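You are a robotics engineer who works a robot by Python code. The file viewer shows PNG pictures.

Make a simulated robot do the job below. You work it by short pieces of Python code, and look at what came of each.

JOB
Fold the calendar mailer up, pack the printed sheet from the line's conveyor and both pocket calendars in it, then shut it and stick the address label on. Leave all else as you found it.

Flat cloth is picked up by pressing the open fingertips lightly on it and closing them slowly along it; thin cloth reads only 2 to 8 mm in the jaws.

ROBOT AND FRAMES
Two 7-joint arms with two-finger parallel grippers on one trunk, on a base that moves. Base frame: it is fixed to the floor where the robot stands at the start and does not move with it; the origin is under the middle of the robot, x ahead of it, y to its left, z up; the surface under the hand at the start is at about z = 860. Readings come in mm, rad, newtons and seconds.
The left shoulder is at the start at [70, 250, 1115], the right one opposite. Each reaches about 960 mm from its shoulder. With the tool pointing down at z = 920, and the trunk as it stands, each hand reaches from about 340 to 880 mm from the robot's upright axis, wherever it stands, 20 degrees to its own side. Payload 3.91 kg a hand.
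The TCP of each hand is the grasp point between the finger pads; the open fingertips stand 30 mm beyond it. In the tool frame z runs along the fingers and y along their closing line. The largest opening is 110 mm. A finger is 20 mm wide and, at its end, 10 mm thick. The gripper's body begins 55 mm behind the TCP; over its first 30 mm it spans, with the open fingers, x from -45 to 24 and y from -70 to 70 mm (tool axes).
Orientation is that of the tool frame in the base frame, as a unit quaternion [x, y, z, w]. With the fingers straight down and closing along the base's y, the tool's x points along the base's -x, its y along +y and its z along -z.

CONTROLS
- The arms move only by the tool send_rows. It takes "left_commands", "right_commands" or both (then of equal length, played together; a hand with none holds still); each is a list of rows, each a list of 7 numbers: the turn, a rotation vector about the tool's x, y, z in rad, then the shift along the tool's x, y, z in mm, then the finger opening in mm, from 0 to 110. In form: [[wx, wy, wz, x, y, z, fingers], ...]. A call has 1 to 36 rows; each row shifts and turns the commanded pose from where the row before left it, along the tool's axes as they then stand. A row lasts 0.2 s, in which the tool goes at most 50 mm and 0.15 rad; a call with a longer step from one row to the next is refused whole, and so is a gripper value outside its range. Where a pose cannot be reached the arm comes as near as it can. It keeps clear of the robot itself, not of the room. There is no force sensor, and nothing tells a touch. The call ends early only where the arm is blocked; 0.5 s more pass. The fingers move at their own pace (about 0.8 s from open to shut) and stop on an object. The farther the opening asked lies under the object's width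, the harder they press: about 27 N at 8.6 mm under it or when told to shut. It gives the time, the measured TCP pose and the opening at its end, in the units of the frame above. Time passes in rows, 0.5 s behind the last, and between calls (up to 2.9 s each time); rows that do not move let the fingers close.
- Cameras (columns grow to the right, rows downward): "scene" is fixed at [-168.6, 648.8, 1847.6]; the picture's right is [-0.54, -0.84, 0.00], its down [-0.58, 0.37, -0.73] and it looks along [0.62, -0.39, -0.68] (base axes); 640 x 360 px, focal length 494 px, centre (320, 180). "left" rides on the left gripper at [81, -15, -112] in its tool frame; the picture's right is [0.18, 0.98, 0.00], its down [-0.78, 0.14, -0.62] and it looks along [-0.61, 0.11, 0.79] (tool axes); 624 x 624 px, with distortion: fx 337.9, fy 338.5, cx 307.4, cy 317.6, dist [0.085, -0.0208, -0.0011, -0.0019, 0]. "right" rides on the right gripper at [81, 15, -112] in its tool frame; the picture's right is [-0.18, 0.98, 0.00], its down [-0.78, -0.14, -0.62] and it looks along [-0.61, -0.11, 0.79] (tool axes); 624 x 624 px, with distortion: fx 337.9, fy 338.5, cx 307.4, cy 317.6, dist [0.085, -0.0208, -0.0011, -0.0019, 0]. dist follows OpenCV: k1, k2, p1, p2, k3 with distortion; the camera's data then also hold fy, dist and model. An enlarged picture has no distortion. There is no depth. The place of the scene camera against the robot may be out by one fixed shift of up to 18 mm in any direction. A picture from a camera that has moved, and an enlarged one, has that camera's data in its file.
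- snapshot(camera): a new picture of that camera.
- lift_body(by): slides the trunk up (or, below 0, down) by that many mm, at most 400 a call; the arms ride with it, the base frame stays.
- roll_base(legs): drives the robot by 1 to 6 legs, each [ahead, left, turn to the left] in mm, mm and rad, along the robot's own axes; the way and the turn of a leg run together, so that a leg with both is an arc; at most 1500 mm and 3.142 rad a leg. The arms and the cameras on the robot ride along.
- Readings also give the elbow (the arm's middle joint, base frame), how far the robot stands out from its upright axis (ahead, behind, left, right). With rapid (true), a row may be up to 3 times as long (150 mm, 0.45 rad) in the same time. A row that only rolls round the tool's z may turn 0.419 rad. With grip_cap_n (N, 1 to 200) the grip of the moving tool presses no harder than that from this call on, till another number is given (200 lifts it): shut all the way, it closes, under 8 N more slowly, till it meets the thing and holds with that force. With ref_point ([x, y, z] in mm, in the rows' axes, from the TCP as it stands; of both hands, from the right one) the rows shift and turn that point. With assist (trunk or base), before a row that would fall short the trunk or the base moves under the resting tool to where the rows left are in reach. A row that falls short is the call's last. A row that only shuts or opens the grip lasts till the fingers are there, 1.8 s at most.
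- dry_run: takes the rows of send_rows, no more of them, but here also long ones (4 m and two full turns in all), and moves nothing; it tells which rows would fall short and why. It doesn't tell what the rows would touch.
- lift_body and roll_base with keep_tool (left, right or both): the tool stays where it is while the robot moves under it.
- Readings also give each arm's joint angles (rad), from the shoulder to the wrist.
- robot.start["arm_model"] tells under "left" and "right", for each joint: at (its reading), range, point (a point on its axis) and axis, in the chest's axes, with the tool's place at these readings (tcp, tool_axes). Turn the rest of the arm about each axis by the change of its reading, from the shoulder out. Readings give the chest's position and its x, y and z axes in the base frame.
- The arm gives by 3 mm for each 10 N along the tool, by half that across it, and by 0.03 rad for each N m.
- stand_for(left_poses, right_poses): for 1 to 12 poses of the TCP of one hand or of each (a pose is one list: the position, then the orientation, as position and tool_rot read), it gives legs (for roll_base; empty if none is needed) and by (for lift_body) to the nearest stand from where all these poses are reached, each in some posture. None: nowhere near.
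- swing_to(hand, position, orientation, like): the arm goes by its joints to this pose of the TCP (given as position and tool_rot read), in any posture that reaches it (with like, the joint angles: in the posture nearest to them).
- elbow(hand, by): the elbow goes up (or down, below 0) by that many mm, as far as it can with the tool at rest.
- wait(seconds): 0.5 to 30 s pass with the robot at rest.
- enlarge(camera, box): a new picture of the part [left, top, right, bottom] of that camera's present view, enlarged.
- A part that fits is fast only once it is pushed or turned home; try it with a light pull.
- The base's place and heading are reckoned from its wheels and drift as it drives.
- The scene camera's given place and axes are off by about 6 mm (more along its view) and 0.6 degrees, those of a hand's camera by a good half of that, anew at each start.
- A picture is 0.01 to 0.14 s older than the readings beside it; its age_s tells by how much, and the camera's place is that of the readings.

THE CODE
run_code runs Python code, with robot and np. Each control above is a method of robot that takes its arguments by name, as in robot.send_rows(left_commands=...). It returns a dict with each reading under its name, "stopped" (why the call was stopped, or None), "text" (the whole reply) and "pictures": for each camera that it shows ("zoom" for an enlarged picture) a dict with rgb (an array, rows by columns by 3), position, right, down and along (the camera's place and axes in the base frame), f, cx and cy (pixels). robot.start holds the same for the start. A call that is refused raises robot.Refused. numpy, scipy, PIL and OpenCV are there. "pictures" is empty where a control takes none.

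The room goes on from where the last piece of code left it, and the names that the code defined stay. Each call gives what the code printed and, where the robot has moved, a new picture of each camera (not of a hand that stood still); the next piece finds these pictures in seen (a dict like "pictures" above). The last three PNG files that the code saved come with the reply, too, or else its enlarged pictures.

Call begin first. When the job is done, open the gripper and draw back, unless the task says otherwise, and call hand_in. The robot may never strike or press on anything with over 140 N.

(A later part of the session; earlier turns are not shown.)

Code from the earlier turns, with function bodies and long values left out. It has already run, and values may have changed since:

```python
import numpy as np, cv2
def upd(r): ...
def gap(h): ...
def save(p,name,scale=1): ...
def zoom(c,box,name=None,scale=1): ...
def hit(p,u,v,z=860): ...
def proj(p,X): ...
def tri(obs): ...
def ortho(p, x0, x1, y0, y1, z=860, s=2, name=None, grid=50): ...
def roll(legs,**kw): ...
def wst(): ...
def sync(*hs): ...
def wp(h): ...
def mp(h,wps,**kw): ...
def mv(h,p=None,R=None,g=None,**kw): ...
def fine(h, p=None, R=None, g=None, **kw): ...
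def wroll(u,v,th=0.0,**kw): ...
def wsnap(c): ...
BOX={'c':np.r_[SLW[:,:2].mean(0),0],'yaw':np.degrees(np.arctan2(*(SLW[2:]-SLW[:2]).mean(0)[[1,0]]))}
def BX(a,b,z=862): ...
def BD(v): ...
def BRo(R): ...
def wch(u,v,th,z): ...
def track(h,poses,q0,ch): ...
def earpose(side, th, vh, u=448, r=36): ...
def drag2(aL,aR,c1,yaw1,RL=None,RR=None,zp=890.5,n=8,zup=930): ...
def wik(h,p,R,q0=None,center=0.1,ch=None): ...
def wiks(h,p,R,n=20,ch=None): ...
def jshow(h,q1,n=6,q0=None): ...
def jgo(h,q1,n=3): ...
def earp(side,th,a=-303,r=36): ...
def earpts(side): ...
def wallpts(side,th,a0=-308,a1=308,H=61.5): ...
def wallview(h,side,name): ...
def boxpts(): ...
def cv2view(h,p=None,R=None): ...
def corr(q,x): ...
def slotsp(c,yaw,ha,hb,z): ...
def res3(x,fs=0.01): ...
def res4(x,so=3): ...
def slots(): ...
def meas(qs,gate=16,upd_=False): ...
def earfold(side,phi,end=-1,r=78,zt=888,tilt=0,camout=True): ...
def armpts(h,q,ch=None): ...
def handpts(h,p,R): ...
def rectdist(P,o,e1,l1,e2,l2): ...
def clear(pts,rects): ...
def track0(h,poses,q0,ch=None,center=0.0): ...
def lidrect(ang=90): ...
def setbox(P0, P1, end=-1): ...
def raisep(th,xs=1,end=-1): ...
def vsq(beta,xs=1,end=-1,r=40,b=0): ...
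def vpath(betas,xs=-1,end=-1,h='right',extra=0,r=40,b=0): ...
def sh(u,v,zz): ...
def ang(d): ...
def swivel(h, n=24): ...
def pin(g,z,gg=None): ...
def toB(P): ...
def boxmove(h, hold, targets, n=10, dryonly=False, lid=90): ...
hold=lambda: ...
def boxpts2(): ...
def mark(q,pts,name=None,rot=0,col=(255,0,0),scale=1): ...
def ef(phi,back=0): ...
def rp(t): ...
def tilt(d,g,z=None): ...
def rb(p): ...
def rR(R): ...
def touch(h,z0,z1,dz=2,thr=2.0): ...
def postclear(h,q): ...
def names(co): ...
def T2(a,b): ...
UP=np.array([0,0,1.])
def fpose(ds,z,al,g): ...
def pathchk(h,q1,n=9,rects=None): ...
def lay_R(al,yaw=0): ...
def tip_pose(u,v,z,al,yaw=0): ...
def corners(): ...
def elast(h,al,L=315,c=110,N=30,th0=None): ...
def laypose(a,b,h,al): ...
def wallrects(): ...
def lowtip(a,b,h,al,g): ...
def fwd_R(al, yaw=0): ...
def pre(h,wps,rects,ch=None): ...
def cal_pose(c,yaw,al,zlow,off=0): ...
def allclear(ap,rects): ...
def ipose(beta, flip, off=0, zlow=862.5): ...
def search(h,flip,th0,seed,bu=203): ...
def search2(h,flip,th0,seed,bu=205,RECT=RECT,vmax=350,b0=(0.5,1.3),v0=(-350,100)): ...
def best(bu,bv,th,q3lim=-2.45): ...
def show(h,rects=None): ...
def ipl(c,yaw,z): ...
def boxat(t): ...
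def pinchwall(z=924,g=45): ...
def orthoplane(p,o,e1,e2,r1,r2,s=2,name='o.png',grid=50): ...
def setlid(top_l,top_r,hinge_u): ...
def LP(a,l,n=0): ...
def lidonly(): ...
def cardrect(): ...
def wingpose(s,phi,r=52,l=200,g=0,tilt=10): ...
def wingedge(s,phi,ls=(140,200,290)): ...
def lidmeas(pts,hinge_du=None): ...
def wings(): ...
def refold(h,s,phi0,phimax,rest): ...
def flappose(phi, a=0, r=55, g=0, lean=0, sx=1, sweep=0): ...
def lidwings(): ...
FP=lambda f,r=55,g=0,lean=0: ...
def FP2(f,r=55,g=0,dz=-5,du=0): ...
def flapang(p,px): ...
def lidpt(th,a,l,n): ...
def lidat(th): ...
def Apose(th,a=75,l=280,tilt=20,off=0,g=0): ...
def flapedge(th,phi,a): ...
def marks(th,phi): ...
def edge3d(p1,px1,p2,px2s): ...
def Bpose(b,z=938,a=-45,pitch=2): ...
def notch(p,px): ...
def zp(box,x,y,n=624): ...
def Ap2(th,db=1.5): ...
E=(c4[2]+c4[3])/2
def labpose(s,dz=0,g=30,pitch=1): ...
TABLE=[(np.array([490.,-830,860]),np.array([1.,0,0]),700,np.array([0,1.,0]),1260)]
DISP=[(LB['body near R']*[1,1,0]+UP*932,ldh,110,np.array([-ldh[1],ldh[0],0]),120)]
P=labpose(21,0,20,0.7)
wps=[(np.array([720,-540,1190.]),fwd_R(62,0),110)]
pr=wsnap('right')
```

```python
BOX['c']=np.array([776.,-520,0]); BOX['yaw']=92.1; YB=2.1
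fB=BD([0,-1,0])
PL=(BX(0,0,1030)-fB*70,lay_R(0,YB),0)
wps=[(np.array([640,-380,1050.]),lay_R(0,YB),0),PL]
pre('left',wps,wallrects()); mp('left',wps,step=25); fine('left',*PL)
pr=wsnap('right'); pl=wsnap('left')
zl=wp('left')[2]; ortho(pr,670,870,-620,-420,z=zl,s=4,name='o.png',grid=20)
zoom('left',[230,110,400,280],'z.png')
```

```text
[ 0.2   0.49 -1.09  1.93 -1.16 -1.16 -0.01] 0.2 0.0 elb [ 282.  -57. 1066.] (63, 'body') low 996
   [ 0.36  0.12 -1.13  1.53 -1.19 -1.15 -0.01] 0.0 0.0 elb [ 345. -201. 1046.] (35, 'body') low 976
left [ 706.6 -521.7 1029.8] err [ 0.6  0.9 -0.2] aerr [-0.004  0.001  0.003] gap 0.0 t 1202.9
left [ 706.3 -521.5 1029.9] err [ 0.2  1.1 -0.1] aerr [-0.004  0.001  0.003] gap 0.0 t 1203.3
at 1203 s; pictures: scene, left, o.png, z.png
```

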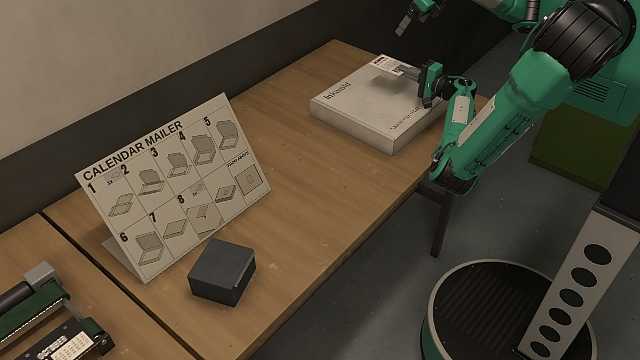

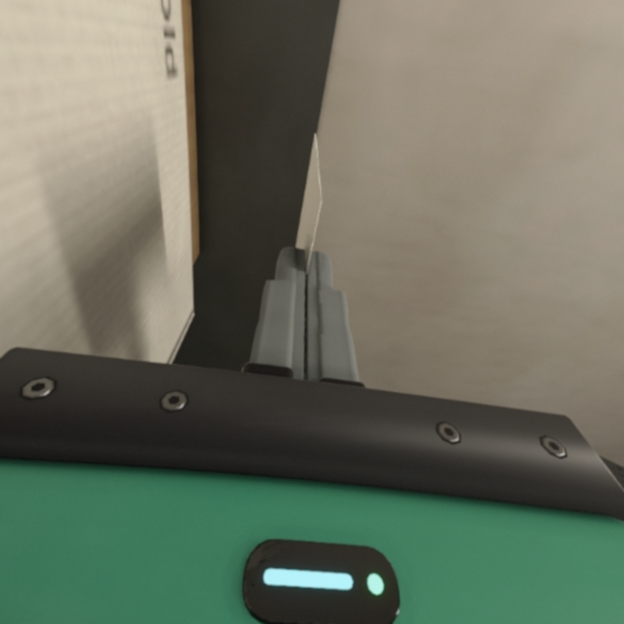

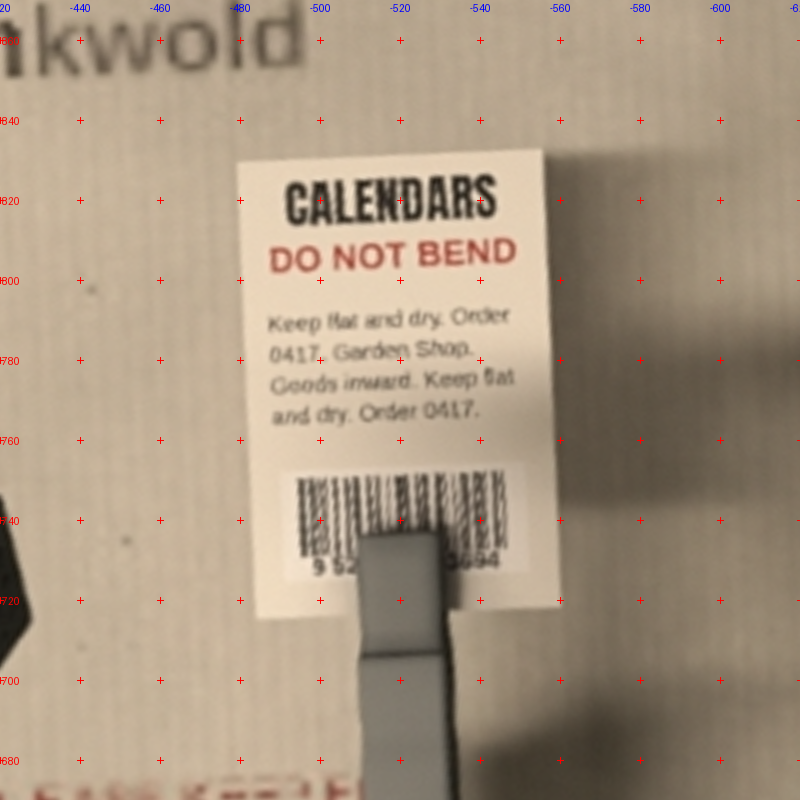

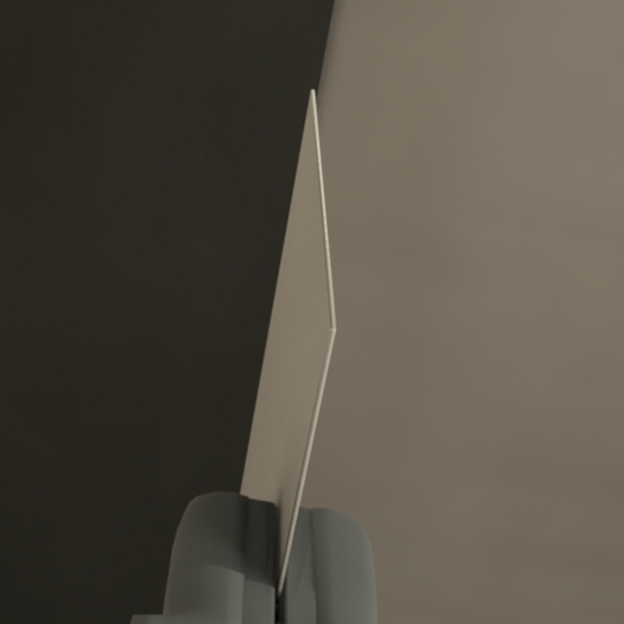

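```python
bx=[230,110,400,280]
print(tri([(pl,)+zp(bx,313,90),(pr,)+tuple(np.ravel(proj(pr,np.array([829.5,-479.3,zl]))))]),tri([(pl,)+zp(bx,333,329),(pr,)+tuple(np.ravel(proj(pr,np.array([715.5,-484,zl]))))]))
LCp=np.array([774.2,-519.8,zl]); RV=fwd_R(90,2.2)
wps=[(LCp+[8,0,110],RV,96),(LCp+[0,0,45],RV,96)]
pre('right',wps,TABLE); mp('right',wps,step=25); fine('right',*wps[-1])
pr=wsnap('right'); pl=wsnap('left'); save(pl,'l.png')
```

```text
(array([ 829.223, -479.821, 1030.478]), [0.4, 0.4]) (array([ 715.658, -483.391, 1030.041]), [0.6, 0.6])
   [ 0.99  0.12 -0.85  1.33  0.8  -1.94 -2.35] 0.1 0.0 elb [ 534. -768. 1210.] (280, 'upper') low 1140
   [ 0.91  0.13 -0.89  1.3   0.75 -1.84 -2.37] 0.0 0.0 elb [ 516. -772. 1182.] (252, 'upper') low 1112
right [ 772.4 -518.3 1076.5] err [-1.8  1.5  1.6] aerr [ 0.002 -0.002  0.006] gap 95.8 t 1206.0
right [ 774.3 -521.1 1074.7] err [ 0.1 -1.3 -0.2] aerr [-0.    -0.002 -0.005] gap 95.8 t 1207.1
at 1207 s; pictures: scene, right, l.png
```

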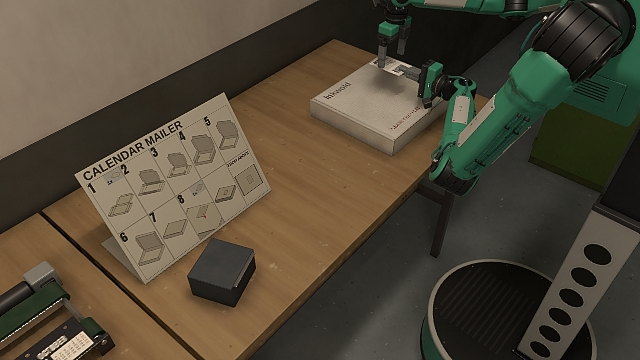

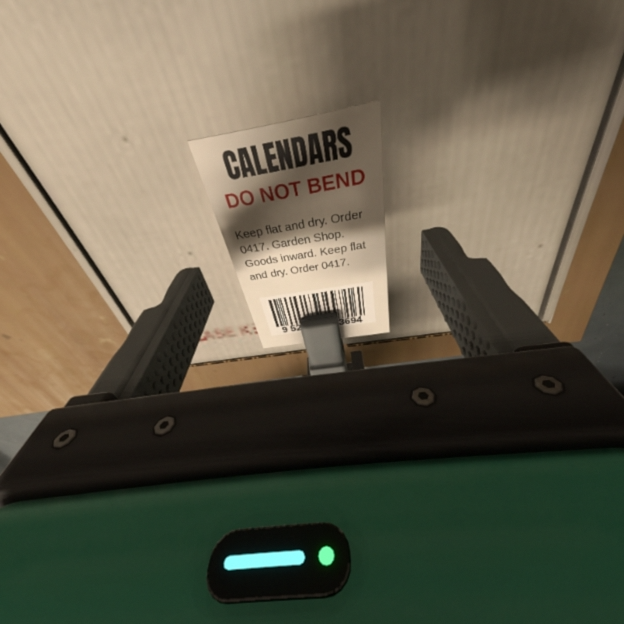

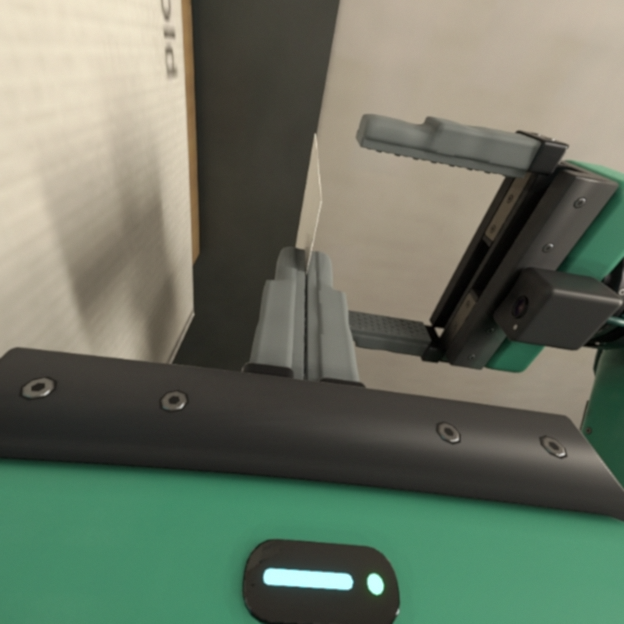

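```python
LCp[2]=1030.2
fine('right',LCp+[0,0,26.3],RV,92)
mv('right',g=82)
zoom('left',[230,90,400,260],'z0.png')
mv('right',g=72.5); upd(robot.wait(seconds=0.6)); print(gap('right'))
zoom('left',[230,90,400,260],'z.png')
```

```text
right [ 774.1 -520.3 1057.2] err [-0.1 -0.5  0.7] aerr [ 0.002 -0.002 -0.003] gap 92.0 t 1207.9
right [ 774.3 -520.5 1056.7] err [ 0.1 -0.7  0.2] aerr [ 0.002 -0.    -0.003] gap 82.2 t 1208.5
right [ 775.8 -521.1 1055.7] err [ 1.6 -1.3 -0.8] aerr [ 0.001 -0.004 -0.005] gap 75.3 t 1209.1
75.3
at 1210 s; pictures: scene, right, z0.png, z.png
```

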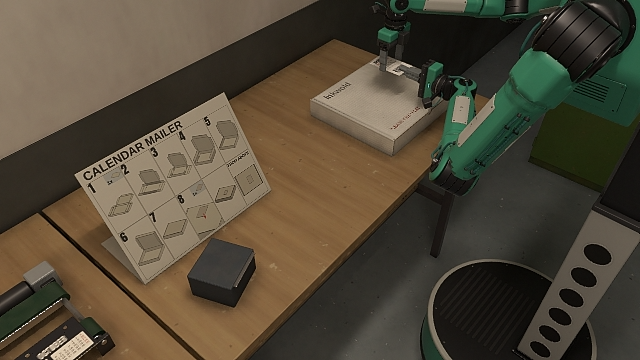

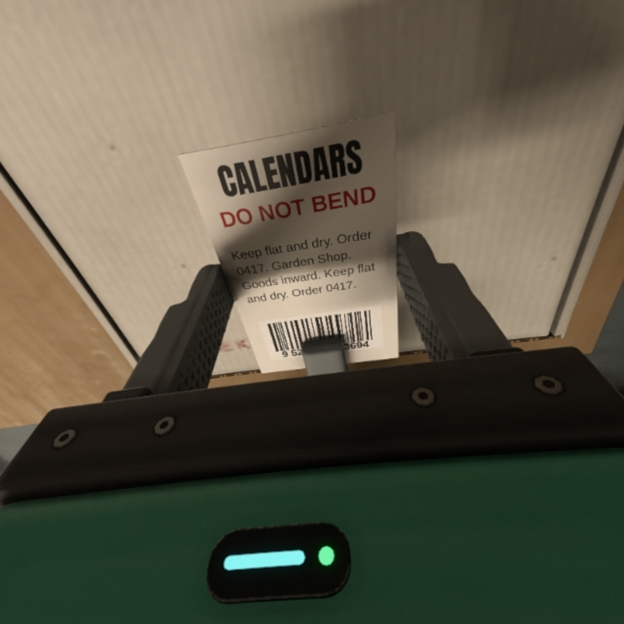

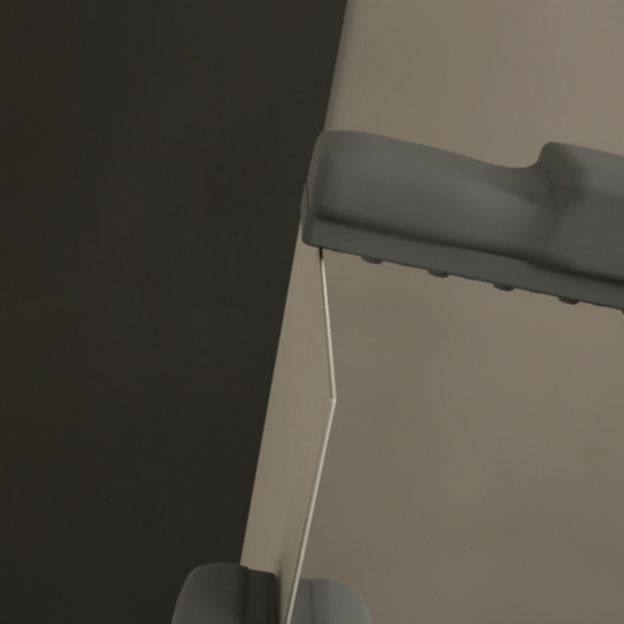

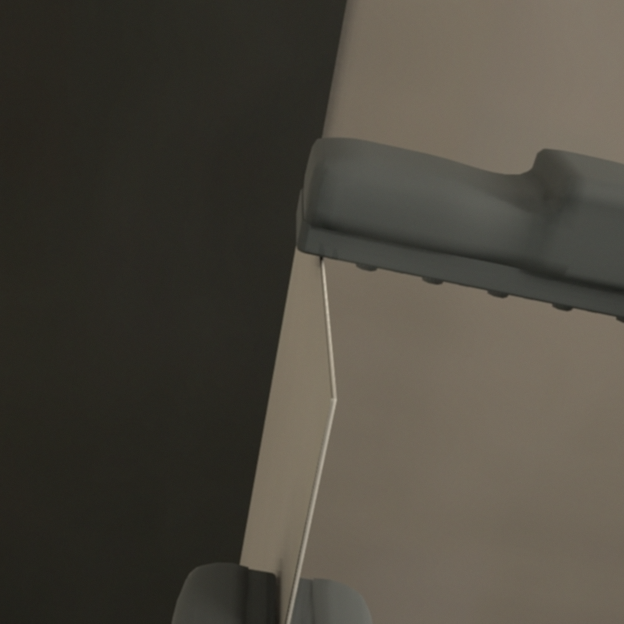

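```python
mv('left',g=6); mv('left',g=22)
zoom('left',[230,90,400,260],'z0.png')
mv('left',PL[0]-fB*40,PL[1],22,step=8)
mv('left',PL[0]-fB*130+np.array([0,40,0]),lay_R(12,YB-8),40,step=25)
pr=wsnap('right'); save(pr,'r.png'); print(gap('right'))
```

```text
left [ 706.2 -520.5 1029.5] err [ 0.2  2.  -0.5] aerr [ 0.001 -0.004 -0.007] gap 6.4 t 1210.3
left [ 706.  -520.7 1029.5] err [-0.1  1.8 -0.5] aerr [ 0.004 -0.003 -0.003] gap 22.0 t 1210.9
left [ 667.4 -523.2 1030.5] err [1.4 0.8 0.5] aerr [ 0.004 -0.003 -0.003] gap 22.0 t 1212.6
left [ 575.7 -484.9 1028.1] err [-0.5  2.4 -1.9] aerr [-0.006 -0.002  0.002] gap 39.9 t 1213.9
75.3
at 1214 s; pictures: scene, left, z0.png, r.png
```

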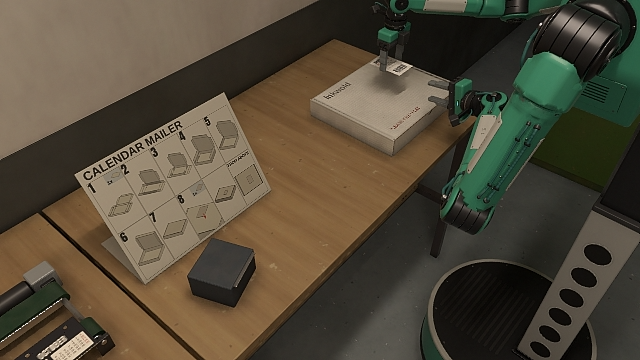

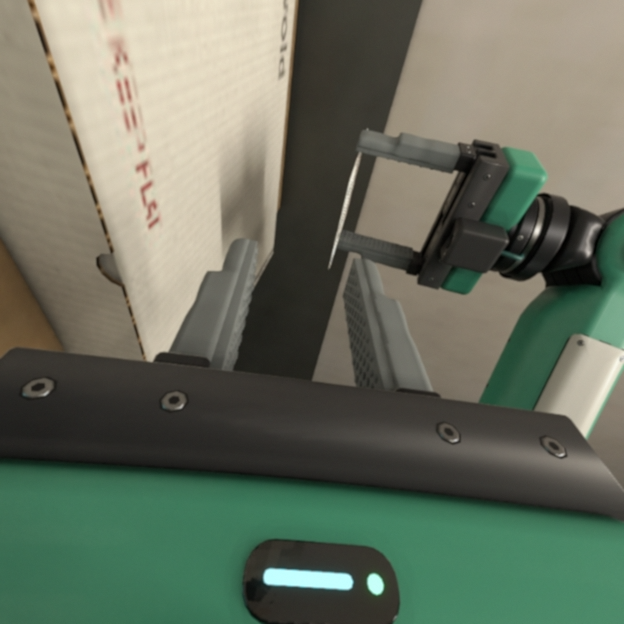

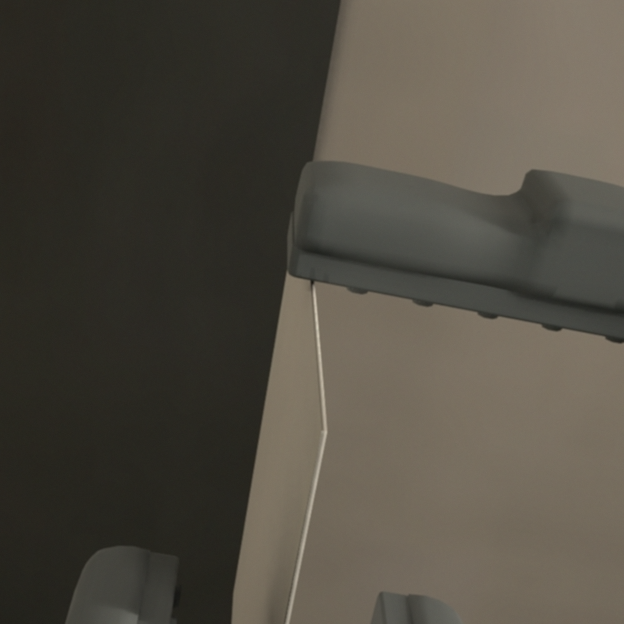

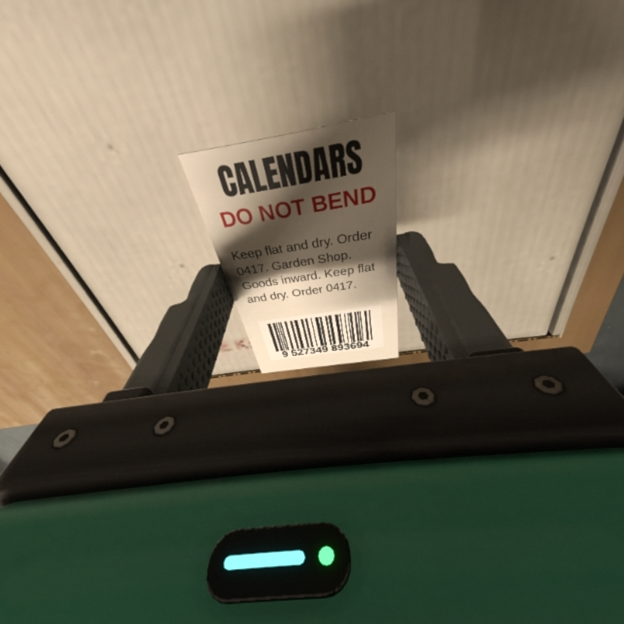

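```python
RV=fwd_R(90,2.1); T0=np.array([778,-520.,0])
mv('left',np.array([560,-480,1005.]),lay_R(12,YB-8),110)
mv('right',T0+UP*975,RV,72.5,step=15); fine('right',T0+UP*959,RV,72.5)
pl=wsnap('left'); x=np.ravel(proj(pl,T0+UP*928)); print(x)
zoom('left',[int(x[0]-60),int(x[1]-70),int(x[0]+80),int(x[1]+70)],'z.png')
```

```text
left [ 561.1 -480.  1005.4] err [ 1.1 -0.   0.4] aerr [-0.005  0.     0.   ] gap 110.0 t 1215.6
right [ 779.2 -520.3  975.2] err [ 1.2 -0.3  0.2] aerr [-0.002 -0.002 -0.001] gap 75.3 t 1217.4
right [ 778.2 -518.9  958.5] err [ 0.2  1.1 -0.5] aerr [-0.    -0.002 -0.001] gap 75.3 t 1218.3
[269.207 169.38 ]
at 1218 s; pictures: scene, right, left, z.png
```

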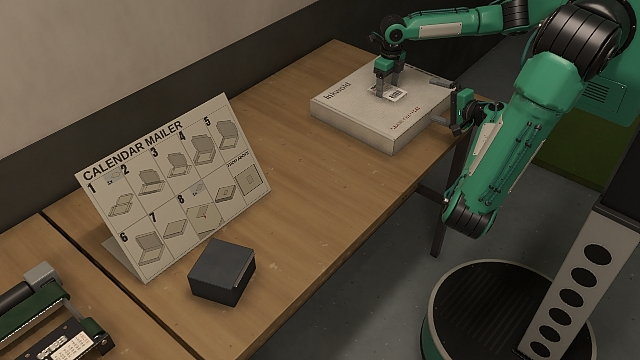

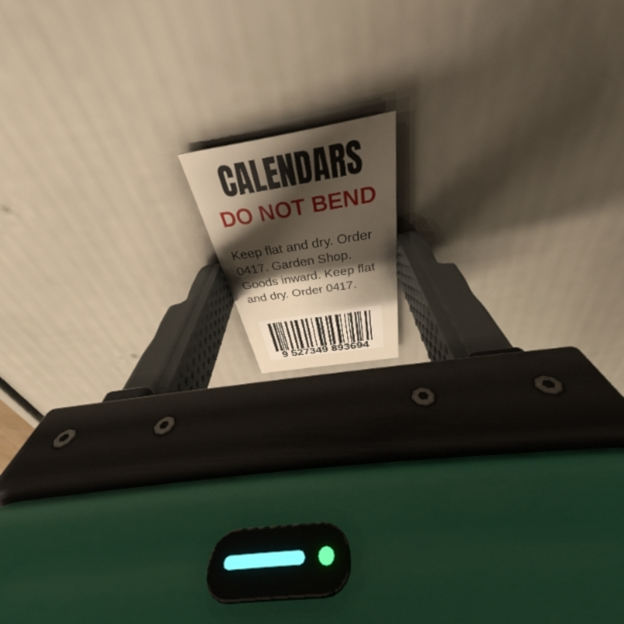

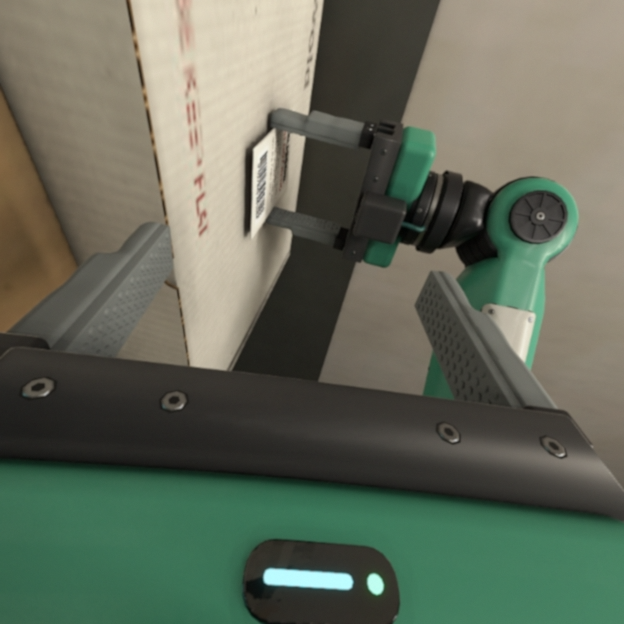

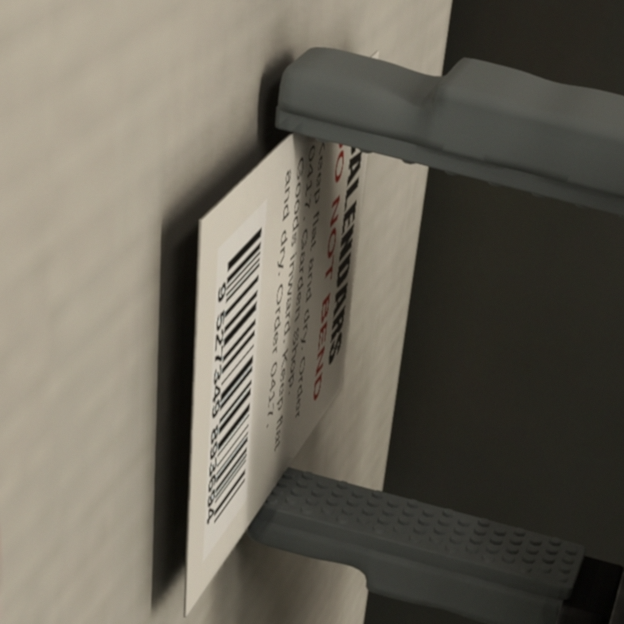

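```python
fine('right',T0+UP*955.6,RV,72.5)
mv('right',g=88)
zoom('left',[int(x[0]-60),int(x[1]-70),int(x[0]+80),int(x[1]+70)],'z.png')
mv('right',T0+UP*985,RV,88,step=10)
pr=wsnap('right'); ortho(pr,690,870,-600,-440,z=925.5,s=4,name='o.png',grid=20)
```

```text
right [ 776.9 -520.7  955.9] err [-1.1 -0.7  0.3] aerr [ 0.005  0.003 -0.001] gap 75.3 t 1219.4
right [ 776.7 -520.6  955.8] err [-1.3 -0.6  0.2] aerr [ 0.005  0.005 -0.001] gap 88.2 t 1220.0
right [ 778.8 -521.3  984.4] err [ 0.8 -1.3 -0.6] aerr [ 0.005  0.005 -0.001] gap 88.2 t 1221.0
at 1221 s; pictures: scene, right, z.png, o.png
```

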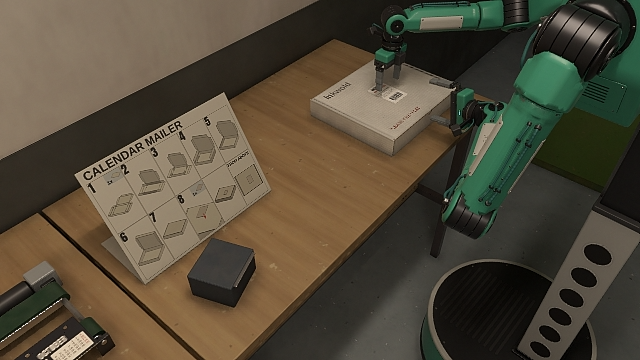

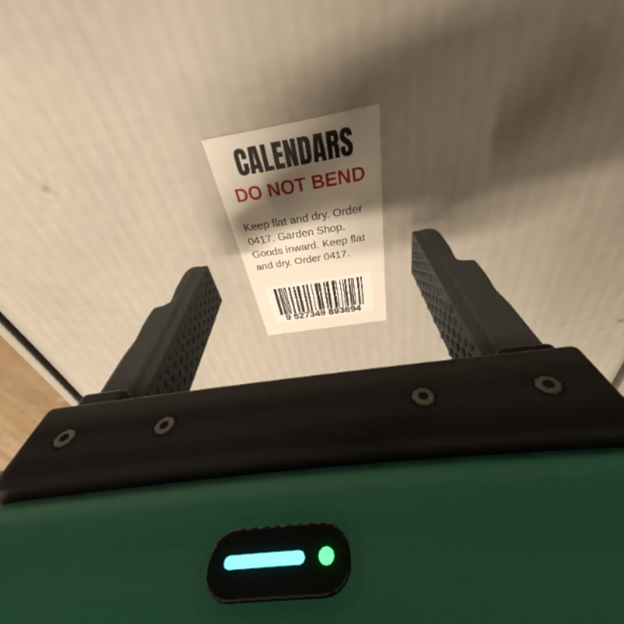

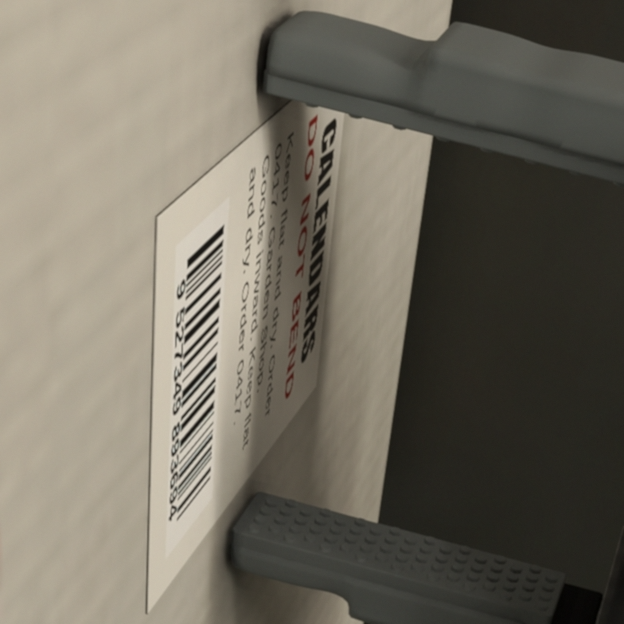

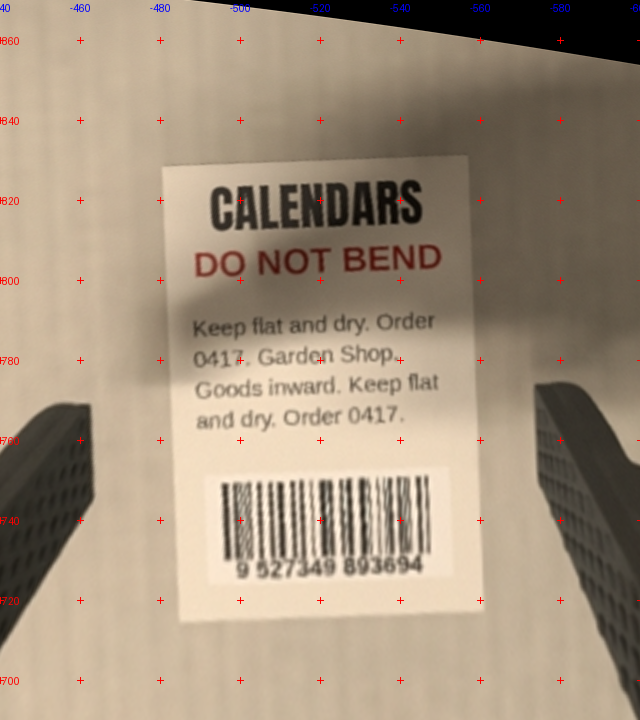

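```python
LC2=np.array([773,-520.6,0])
mv('right',LC2+UP*966,RV,0,step=10); fine('right',LC2+UP*959,RV,0)
for zc in (956,954,952,950,948.5,947):
    mv('right',LC2+UP*zc,RV,0,quiet=True); e=wp('right')[2]-zc; print(zc,round(wp('right')[2],1),round(e,1))
    if e>3.5: break
upd(robot.wait(seconds=2)); print(wp('right').round(1))
pl=wsnap('left'); save(pl,'l.png')
mv('right',LC2+UP*975,RV,0,step=8)
```

```text
right [ 773.2 -521.6  966.8] err [ 0.2 -1.   0.8] aerr [-0.002  0.002 -0.001] gap 0.3 t 1221.8
right [ 773.  -520.5  959.6] err [-0.   0.1  0.6] aerr [ 0.004 -0.001 -0.003] gap 0.3 t 1222.9
956 956.2 0.2
954 955.4 1.4
952 955.5 3.5
950 955.0 5.0
[ 773.5 -520.2  955. ]
right [ 774.  -520.3  974.8] err [ 1.   0.3 -0.2] aerr [ 0.004 -0.003 -0.003] gap 0.3 t 1228.5
at 1228 s; pictures: scene, right, l.png
```

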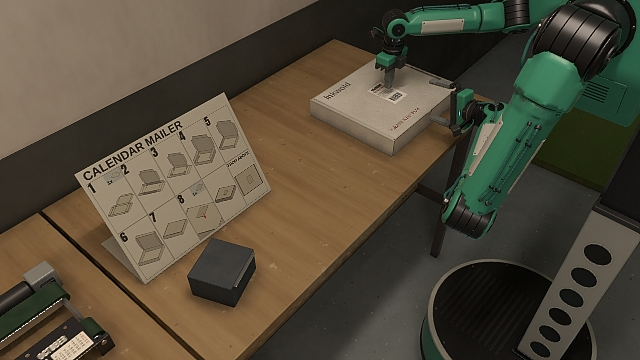

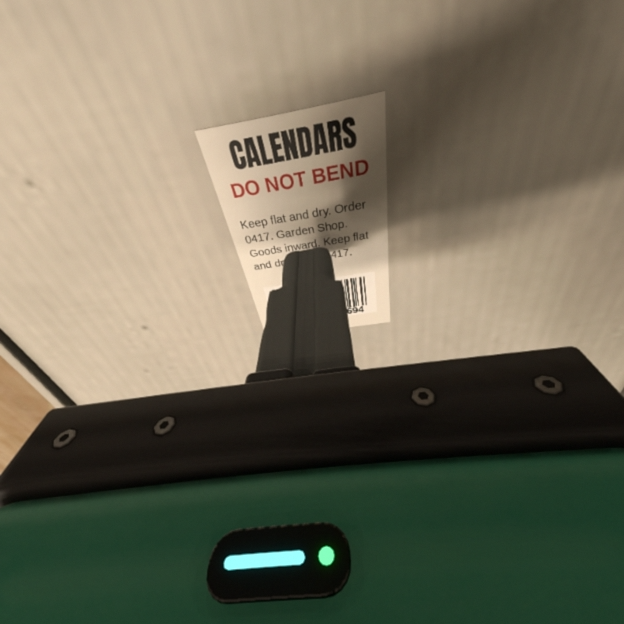

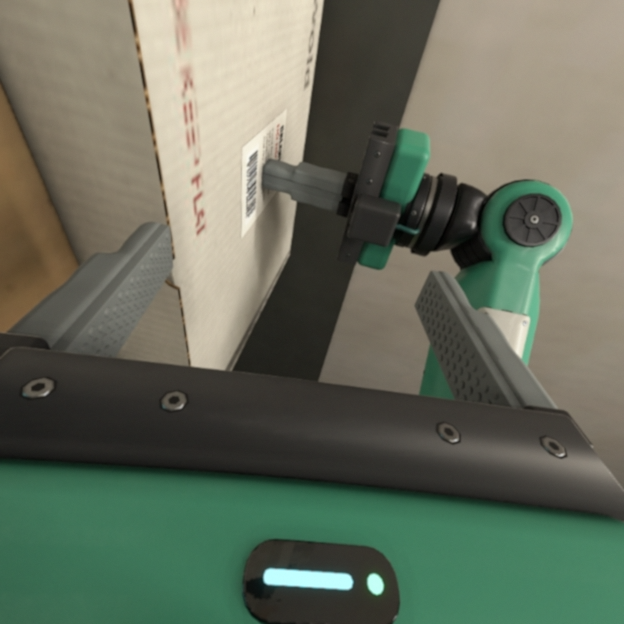

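```python
fB=BD([0,-1,0])
for s in (42,0,-42):
    Pq=LC2+fB*s; z0=955.5+s*0.01
    mv('right',Pq+UP*966,RV,40,step=15,quiet=True)
    mv('right',Pq+UP*(z0+1),RV,40,step=4,quiet=True); mv('right',Pq+UP*(z0-4.5),RV,40,step=2,quiet=True)
    upd(robot.wait(seconds=1)); print(s,wp('right').round(1),'give',round(wp('right')[2]-(z0-4.5),1))
    mv('right',Pq+UP*968,RV,40,step=6,quiet=True)
mv('right',LC2+UP*985,RV,88,quiet=True); fine('right',LC2+UP*985,RV,88)
pa=wsnap('right'); ortho(pa,690,870,-600,-440,z=925.5,s=3,name='o1.png',grid=20)
lB=BD([1,0,0])
mv('right',LC2+UP*962-lB*5,RV,0,step=10,quiet=True); fine('right',LC2+UP*957-lB*5,RV,0)
mv('right',LC2+UP*954.2-lB*5,RV,0); mv('right',LC2+UP*954.2+lB*5,RV,0,step=2)
mv('right',LC2+UP*966+lB*5,RV,0,step=6,quiet=True)
mv('right',LC2+UP*985,RV,88,quiet=True); fine('right',LC2+UP*985,RV,88)
pb=wsnap('right'); ortho(pb,690,870,-600,-440,z=925.5,s=3,name='o2.png',grid=20)
```

```text
42 [ 815.8 -518.6  955.4] give 4.0
0 [ 774.2 -521.4  955. ] give 4.0
-42 [ 732.6 -521.9  953.3] give 2.7
right [ 772.6 -520.1  984.8] err [-0.4  0.5 -0.2] aerr [ 0.004 -0.001  0.001] gap 88.1 t 1244.8
right [ 773.8 -525.9  956.3] err [ 0.6 -0.3 -0.7] aerr [ 0.005  0.003 -0.001] gap 0.0 t 1246.4
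right [ 772.8 -526.8  953.5] err [-0.3 -1.2 -0.7] aerr [ 0.005  0.003 -0.001] gap 0.0 t 1246.8
right [ 773.7 -516.7  954.8] err [ 0.9 -1.1  0.6] aerr [ 0.002  0.002 -0.001] gap 0.0 t 1248.3
right [ 773.3 -521.3  985.1] err [ 0.3 -0.7  0.1] aerr [-0.002 -0.002 -0.001] gap 88.5 t 1250.8
at 1251 s; pictures: scene, right, o1.png, o2.png
```

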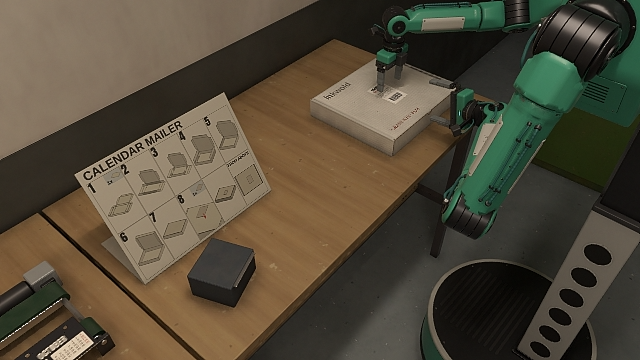

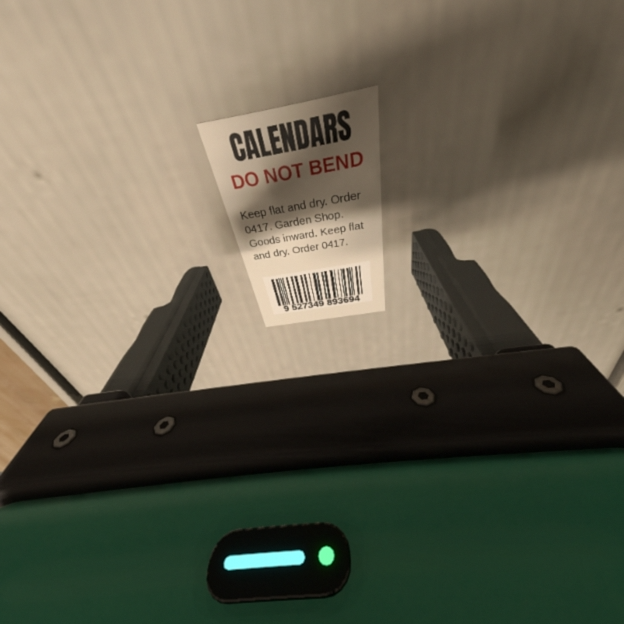

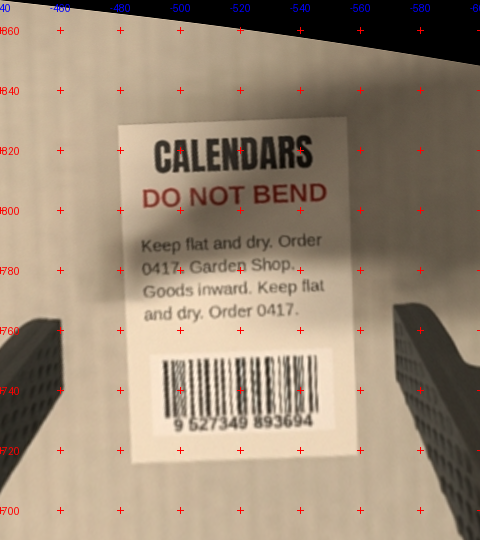

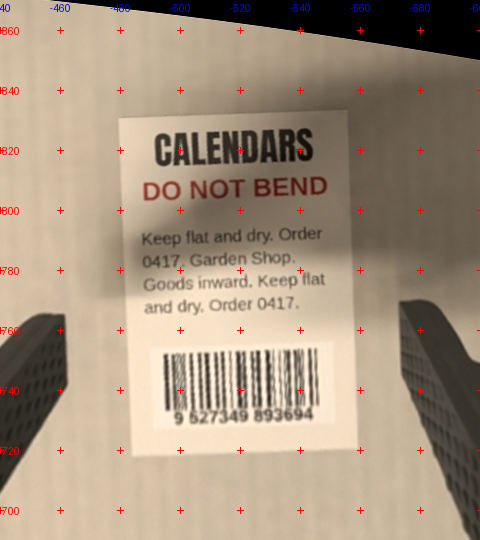

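```python
def labrel(p):
    import cv2
    g=p['rgb'].astype(float).mean(2)
    def blob(X,r):
        x=np.ravel(proj(p,X)).round().astype(int); w=cv2.GaussianBlur(g,(0,0),1.2)-cv2.GaussianBlur(g,(0,0),6)
        s=w[x[1]-r:x[1]+r+1,x[0]-r:x[0]+r+1]; j,i=np.unravel_index(s.argmin(),s.shape)
        return hit(p,x[0]-r+i,x[1]-r+j,z=924.5)
    return blob(hit(pb,38,175,z=924.5),12)
print('speck',labrel(pa).round(1),labrel(pb).round(1))
mv('right',LC2+UP*962-lB*6,RV,0,step=10,quiet=True); fine('right',LC2+UP*956-lB*6,RV,0)
mv('right',LC2+UP*951.8-lB*6,RV,0,step=2); mv('right',LC2+UP*951.8+lB*6,RV,0,step=2)
mv('right',LC2+UP*966+lB*6,RV,0,step=6,quiet=True)
mv('right',LC2+UP*985,RV,88,quiet=True); fine('right',LC2+UP*985,RV,88)
pc=wsnap('right'); print('speck',labrel(pc).round(1))
ortho(pb,690,870,-600,-380,z=924.5,s=3,name='o1.png',grid=20); ortho(pc,690,870,-600,-380,z=924.5,s=3,name='o2.png',grid=20)
```

```text
speck [ 816.8 -400.9  924.5] [ 819.1 -401.3  924.5]
right [ 773.7 -527.3  955.6] err [ 0.5 -0.7 -0.4] aerr [-0.002  0.002 -0.001] gap 0.0 t 1253.1
right [ 775.  -526.3  953.7] err [1.8 0.3 1.9] aerr [-0.002  0.    -0.001] gap 0.0 t 1253.9
right [ 773.8 -515.6  954. ] err [ 1.  -1.   2.2] aerr [-0.005 -0.003 -0.001] gap 0.0 t 1255.6
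right [ 774.4 -520.5  985.7] err [1.4 0.1 0.7] aerr [ 0.002 -0.002  0.003] gap 88.1 t 1258.5
speck [ 818.5 -400.6  924.5]
at 1259 s; pictures: scene, o1.png, o2.png
```

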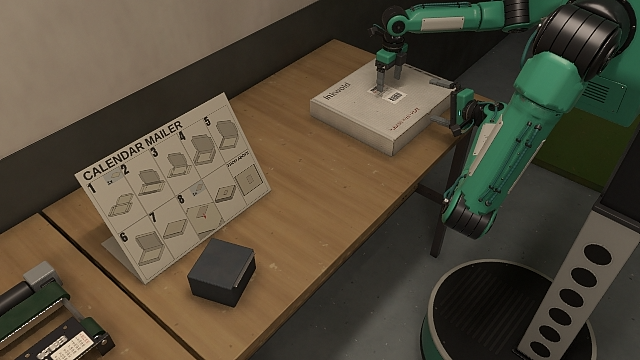

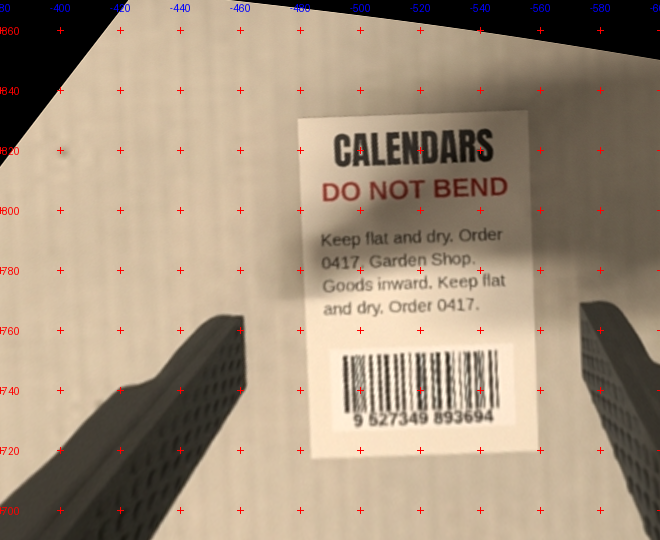

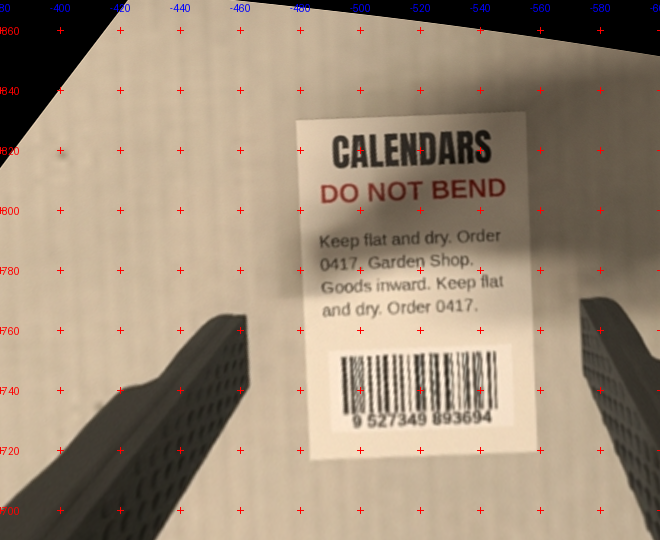

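```python
mv('left',np.array([560,-300,1100.]),lay_R(20,-15),110)
wps=[(LC2+UP*1060,RV,110),(np.array([700,-545,1190.]),fwd_R(62,0),110)]
pre('right',wps,TABLE); mp('right',wps)
pa=wsnap('right')
upd(robot.wait(seconds=20))
pb=wsnap('right'); print('change',np.abs(pa['rgb'].astype(int)-pb['rgb'].astype(int)).mean().round(2))
ortho(pb,570,970,-760,-300,z=925,s=2.2,name='o.png')
zoom('scene',[290,35,480,165],'z.png')
```

```text
left [ 560.2 -300.4 1098.1] err [ 0.2 -0.4 -1.9] aerr [-0.005 -0.002  0.004] gap 110.0 t 1260.3
   [ 1.    0.2  -1.09  1.29  0.94 -1.7  -2.28] 0.1 0.0 elb [ 530. -798. 1213.] (254, 'body') low 1143
   [ 1.02  0.42 -1.11  1.96  0.68 -1.79 -1.94] 0.0 0.0 elb [ 515. -880. 1231.] (304, 'upper') low 1161
right [ 701.8 -543.6 1193.9] err [1.8 1.4 3.9] aerr [-0.001  0.004  0.   ] gap 109.8 t 1262.2
change 4.08
at 1282 s; pictures: scene, right, left, o.png, z.png
```

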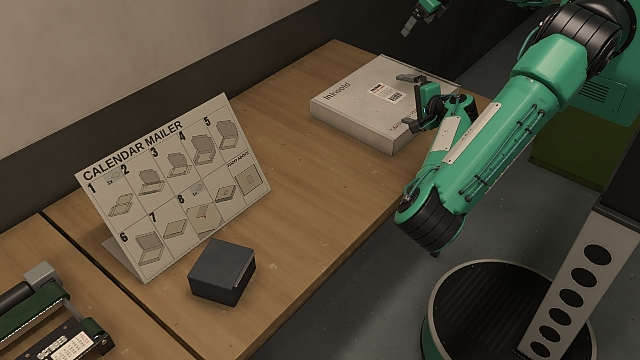

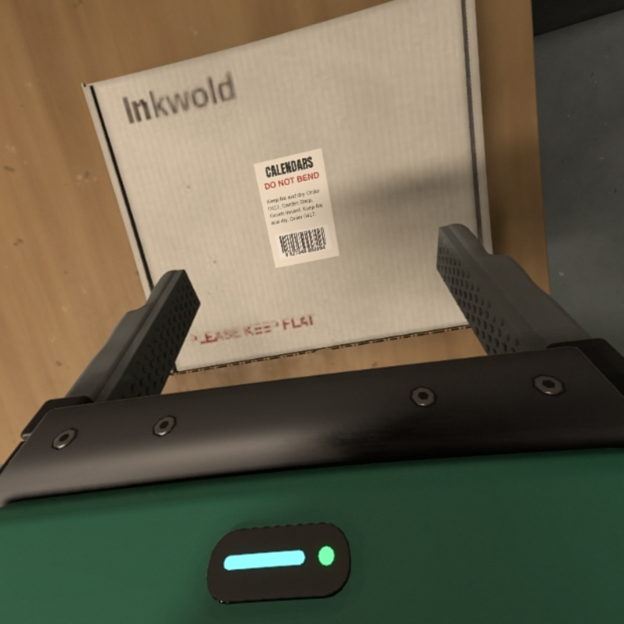

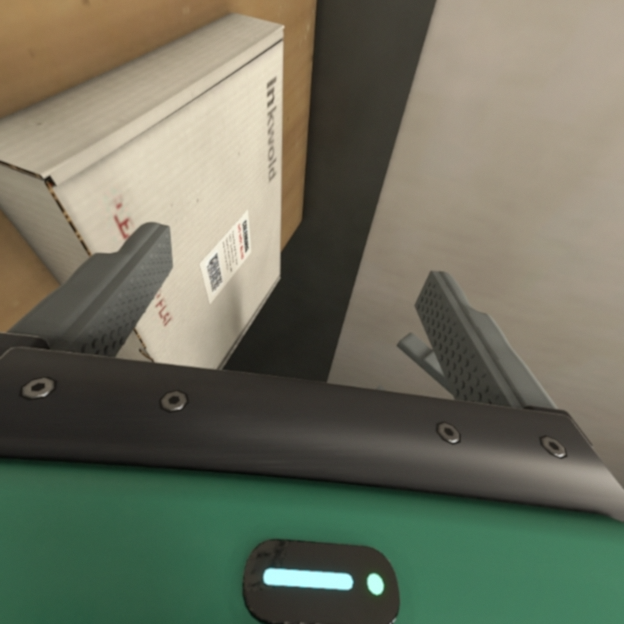

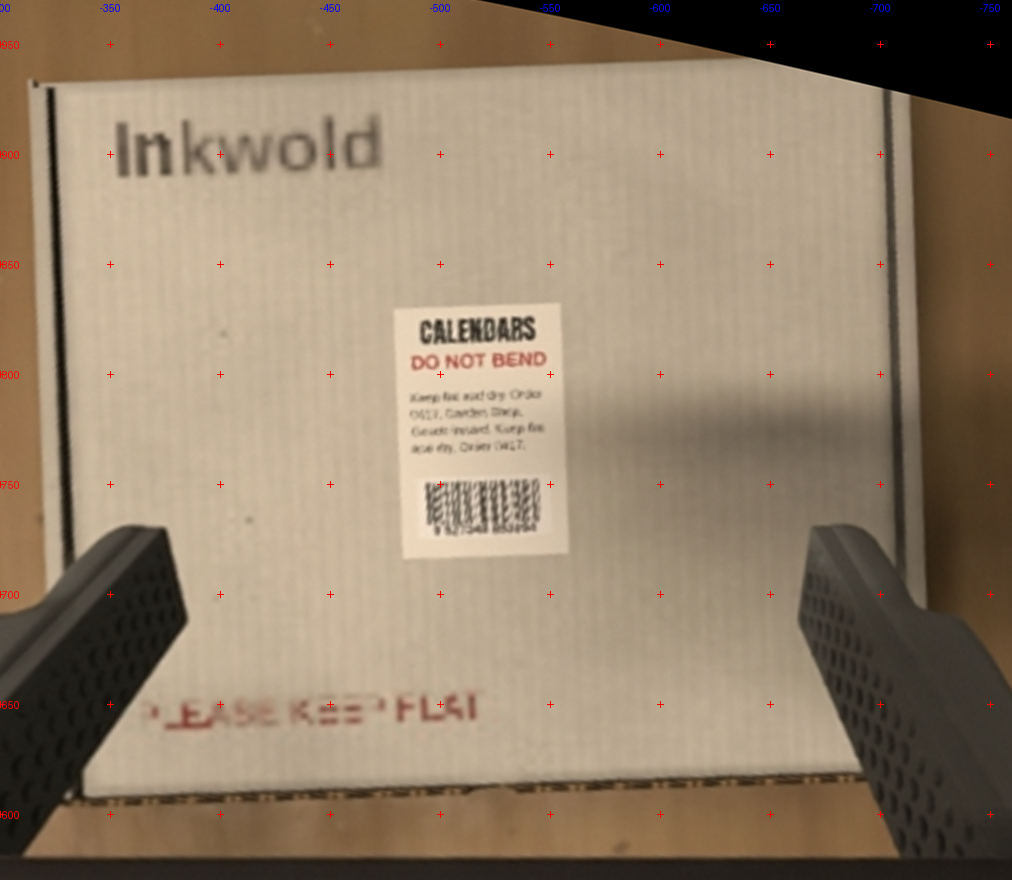

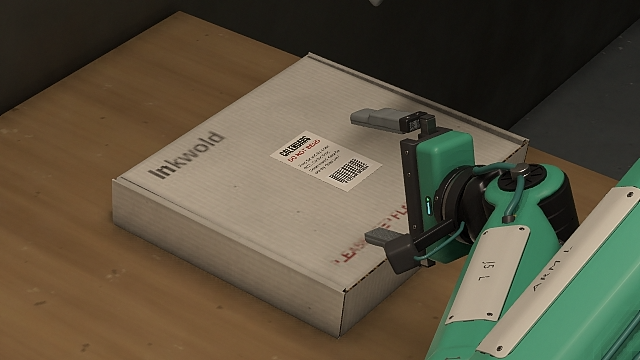

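```python
roll([[-250,0,0]]); wst()
zoom('scene',[290,35,480,165],'z.png')
```

```text
base [  30.9   -492.1      0.314] t 1284.6
left [ 311.392 -293.404 1099.3  ] z [ 0.91  -0.235 -0.34 ] y [ 0.331 -0.08   0.94 ] gap 110.0 q [ 0.169  0.972 -1.049  2.403 -0.581 -1.005 -0.215]
right [ 455.563 -536.468 1192.3  ] z [ 0.47   0.002 -0.883] y [ 0.007 -1.     0.001] gap 109.8 q [ 1.025  0.417 -1.103  1.969  0.682 -1.799 -1.943]
base [-121.59  -477.842] 0.0021210413623648505 chest z 1418.8
at 1285 s; pictures: scene, right, left, z.png
```

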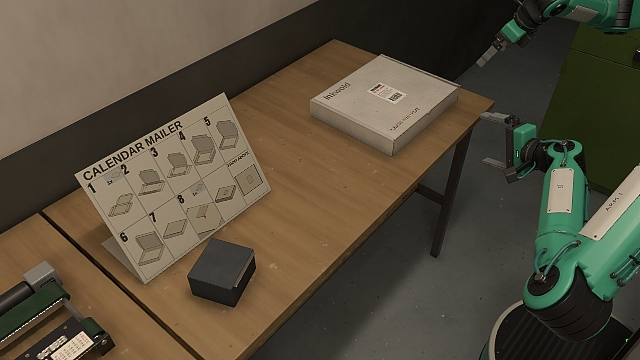

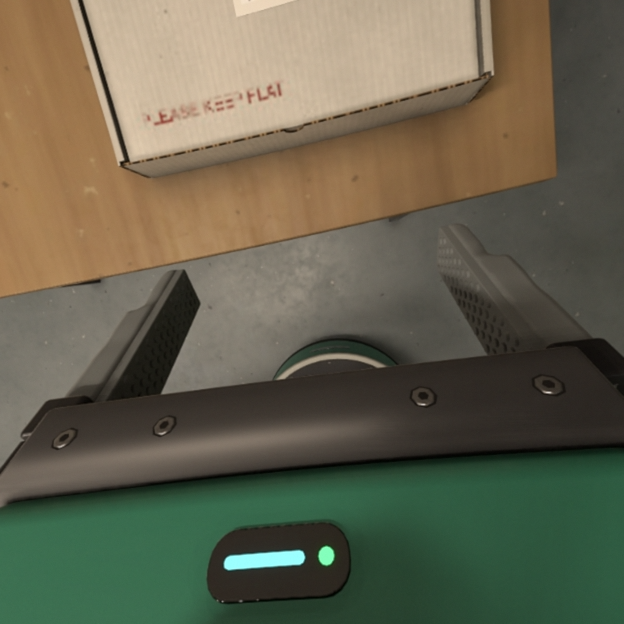

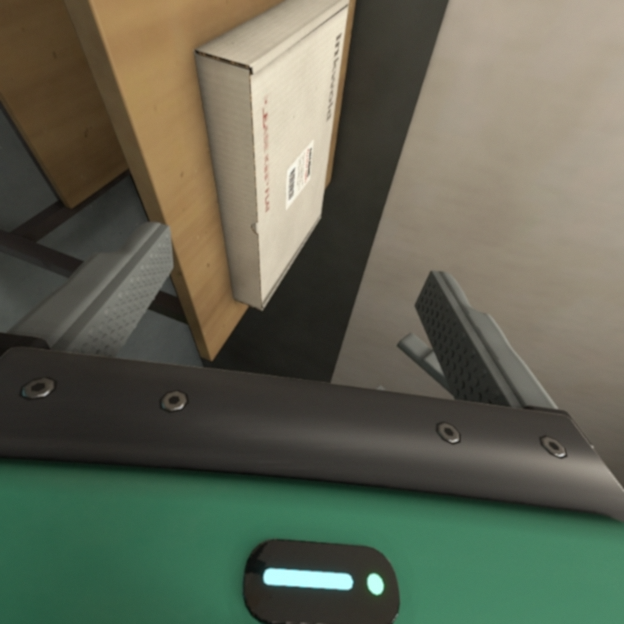

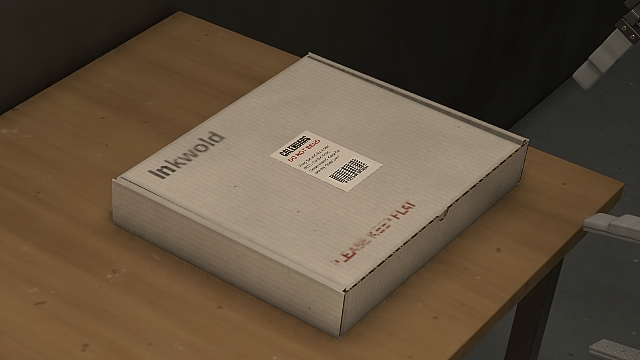

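Request:
hand_in()

```text
Handed in.
```

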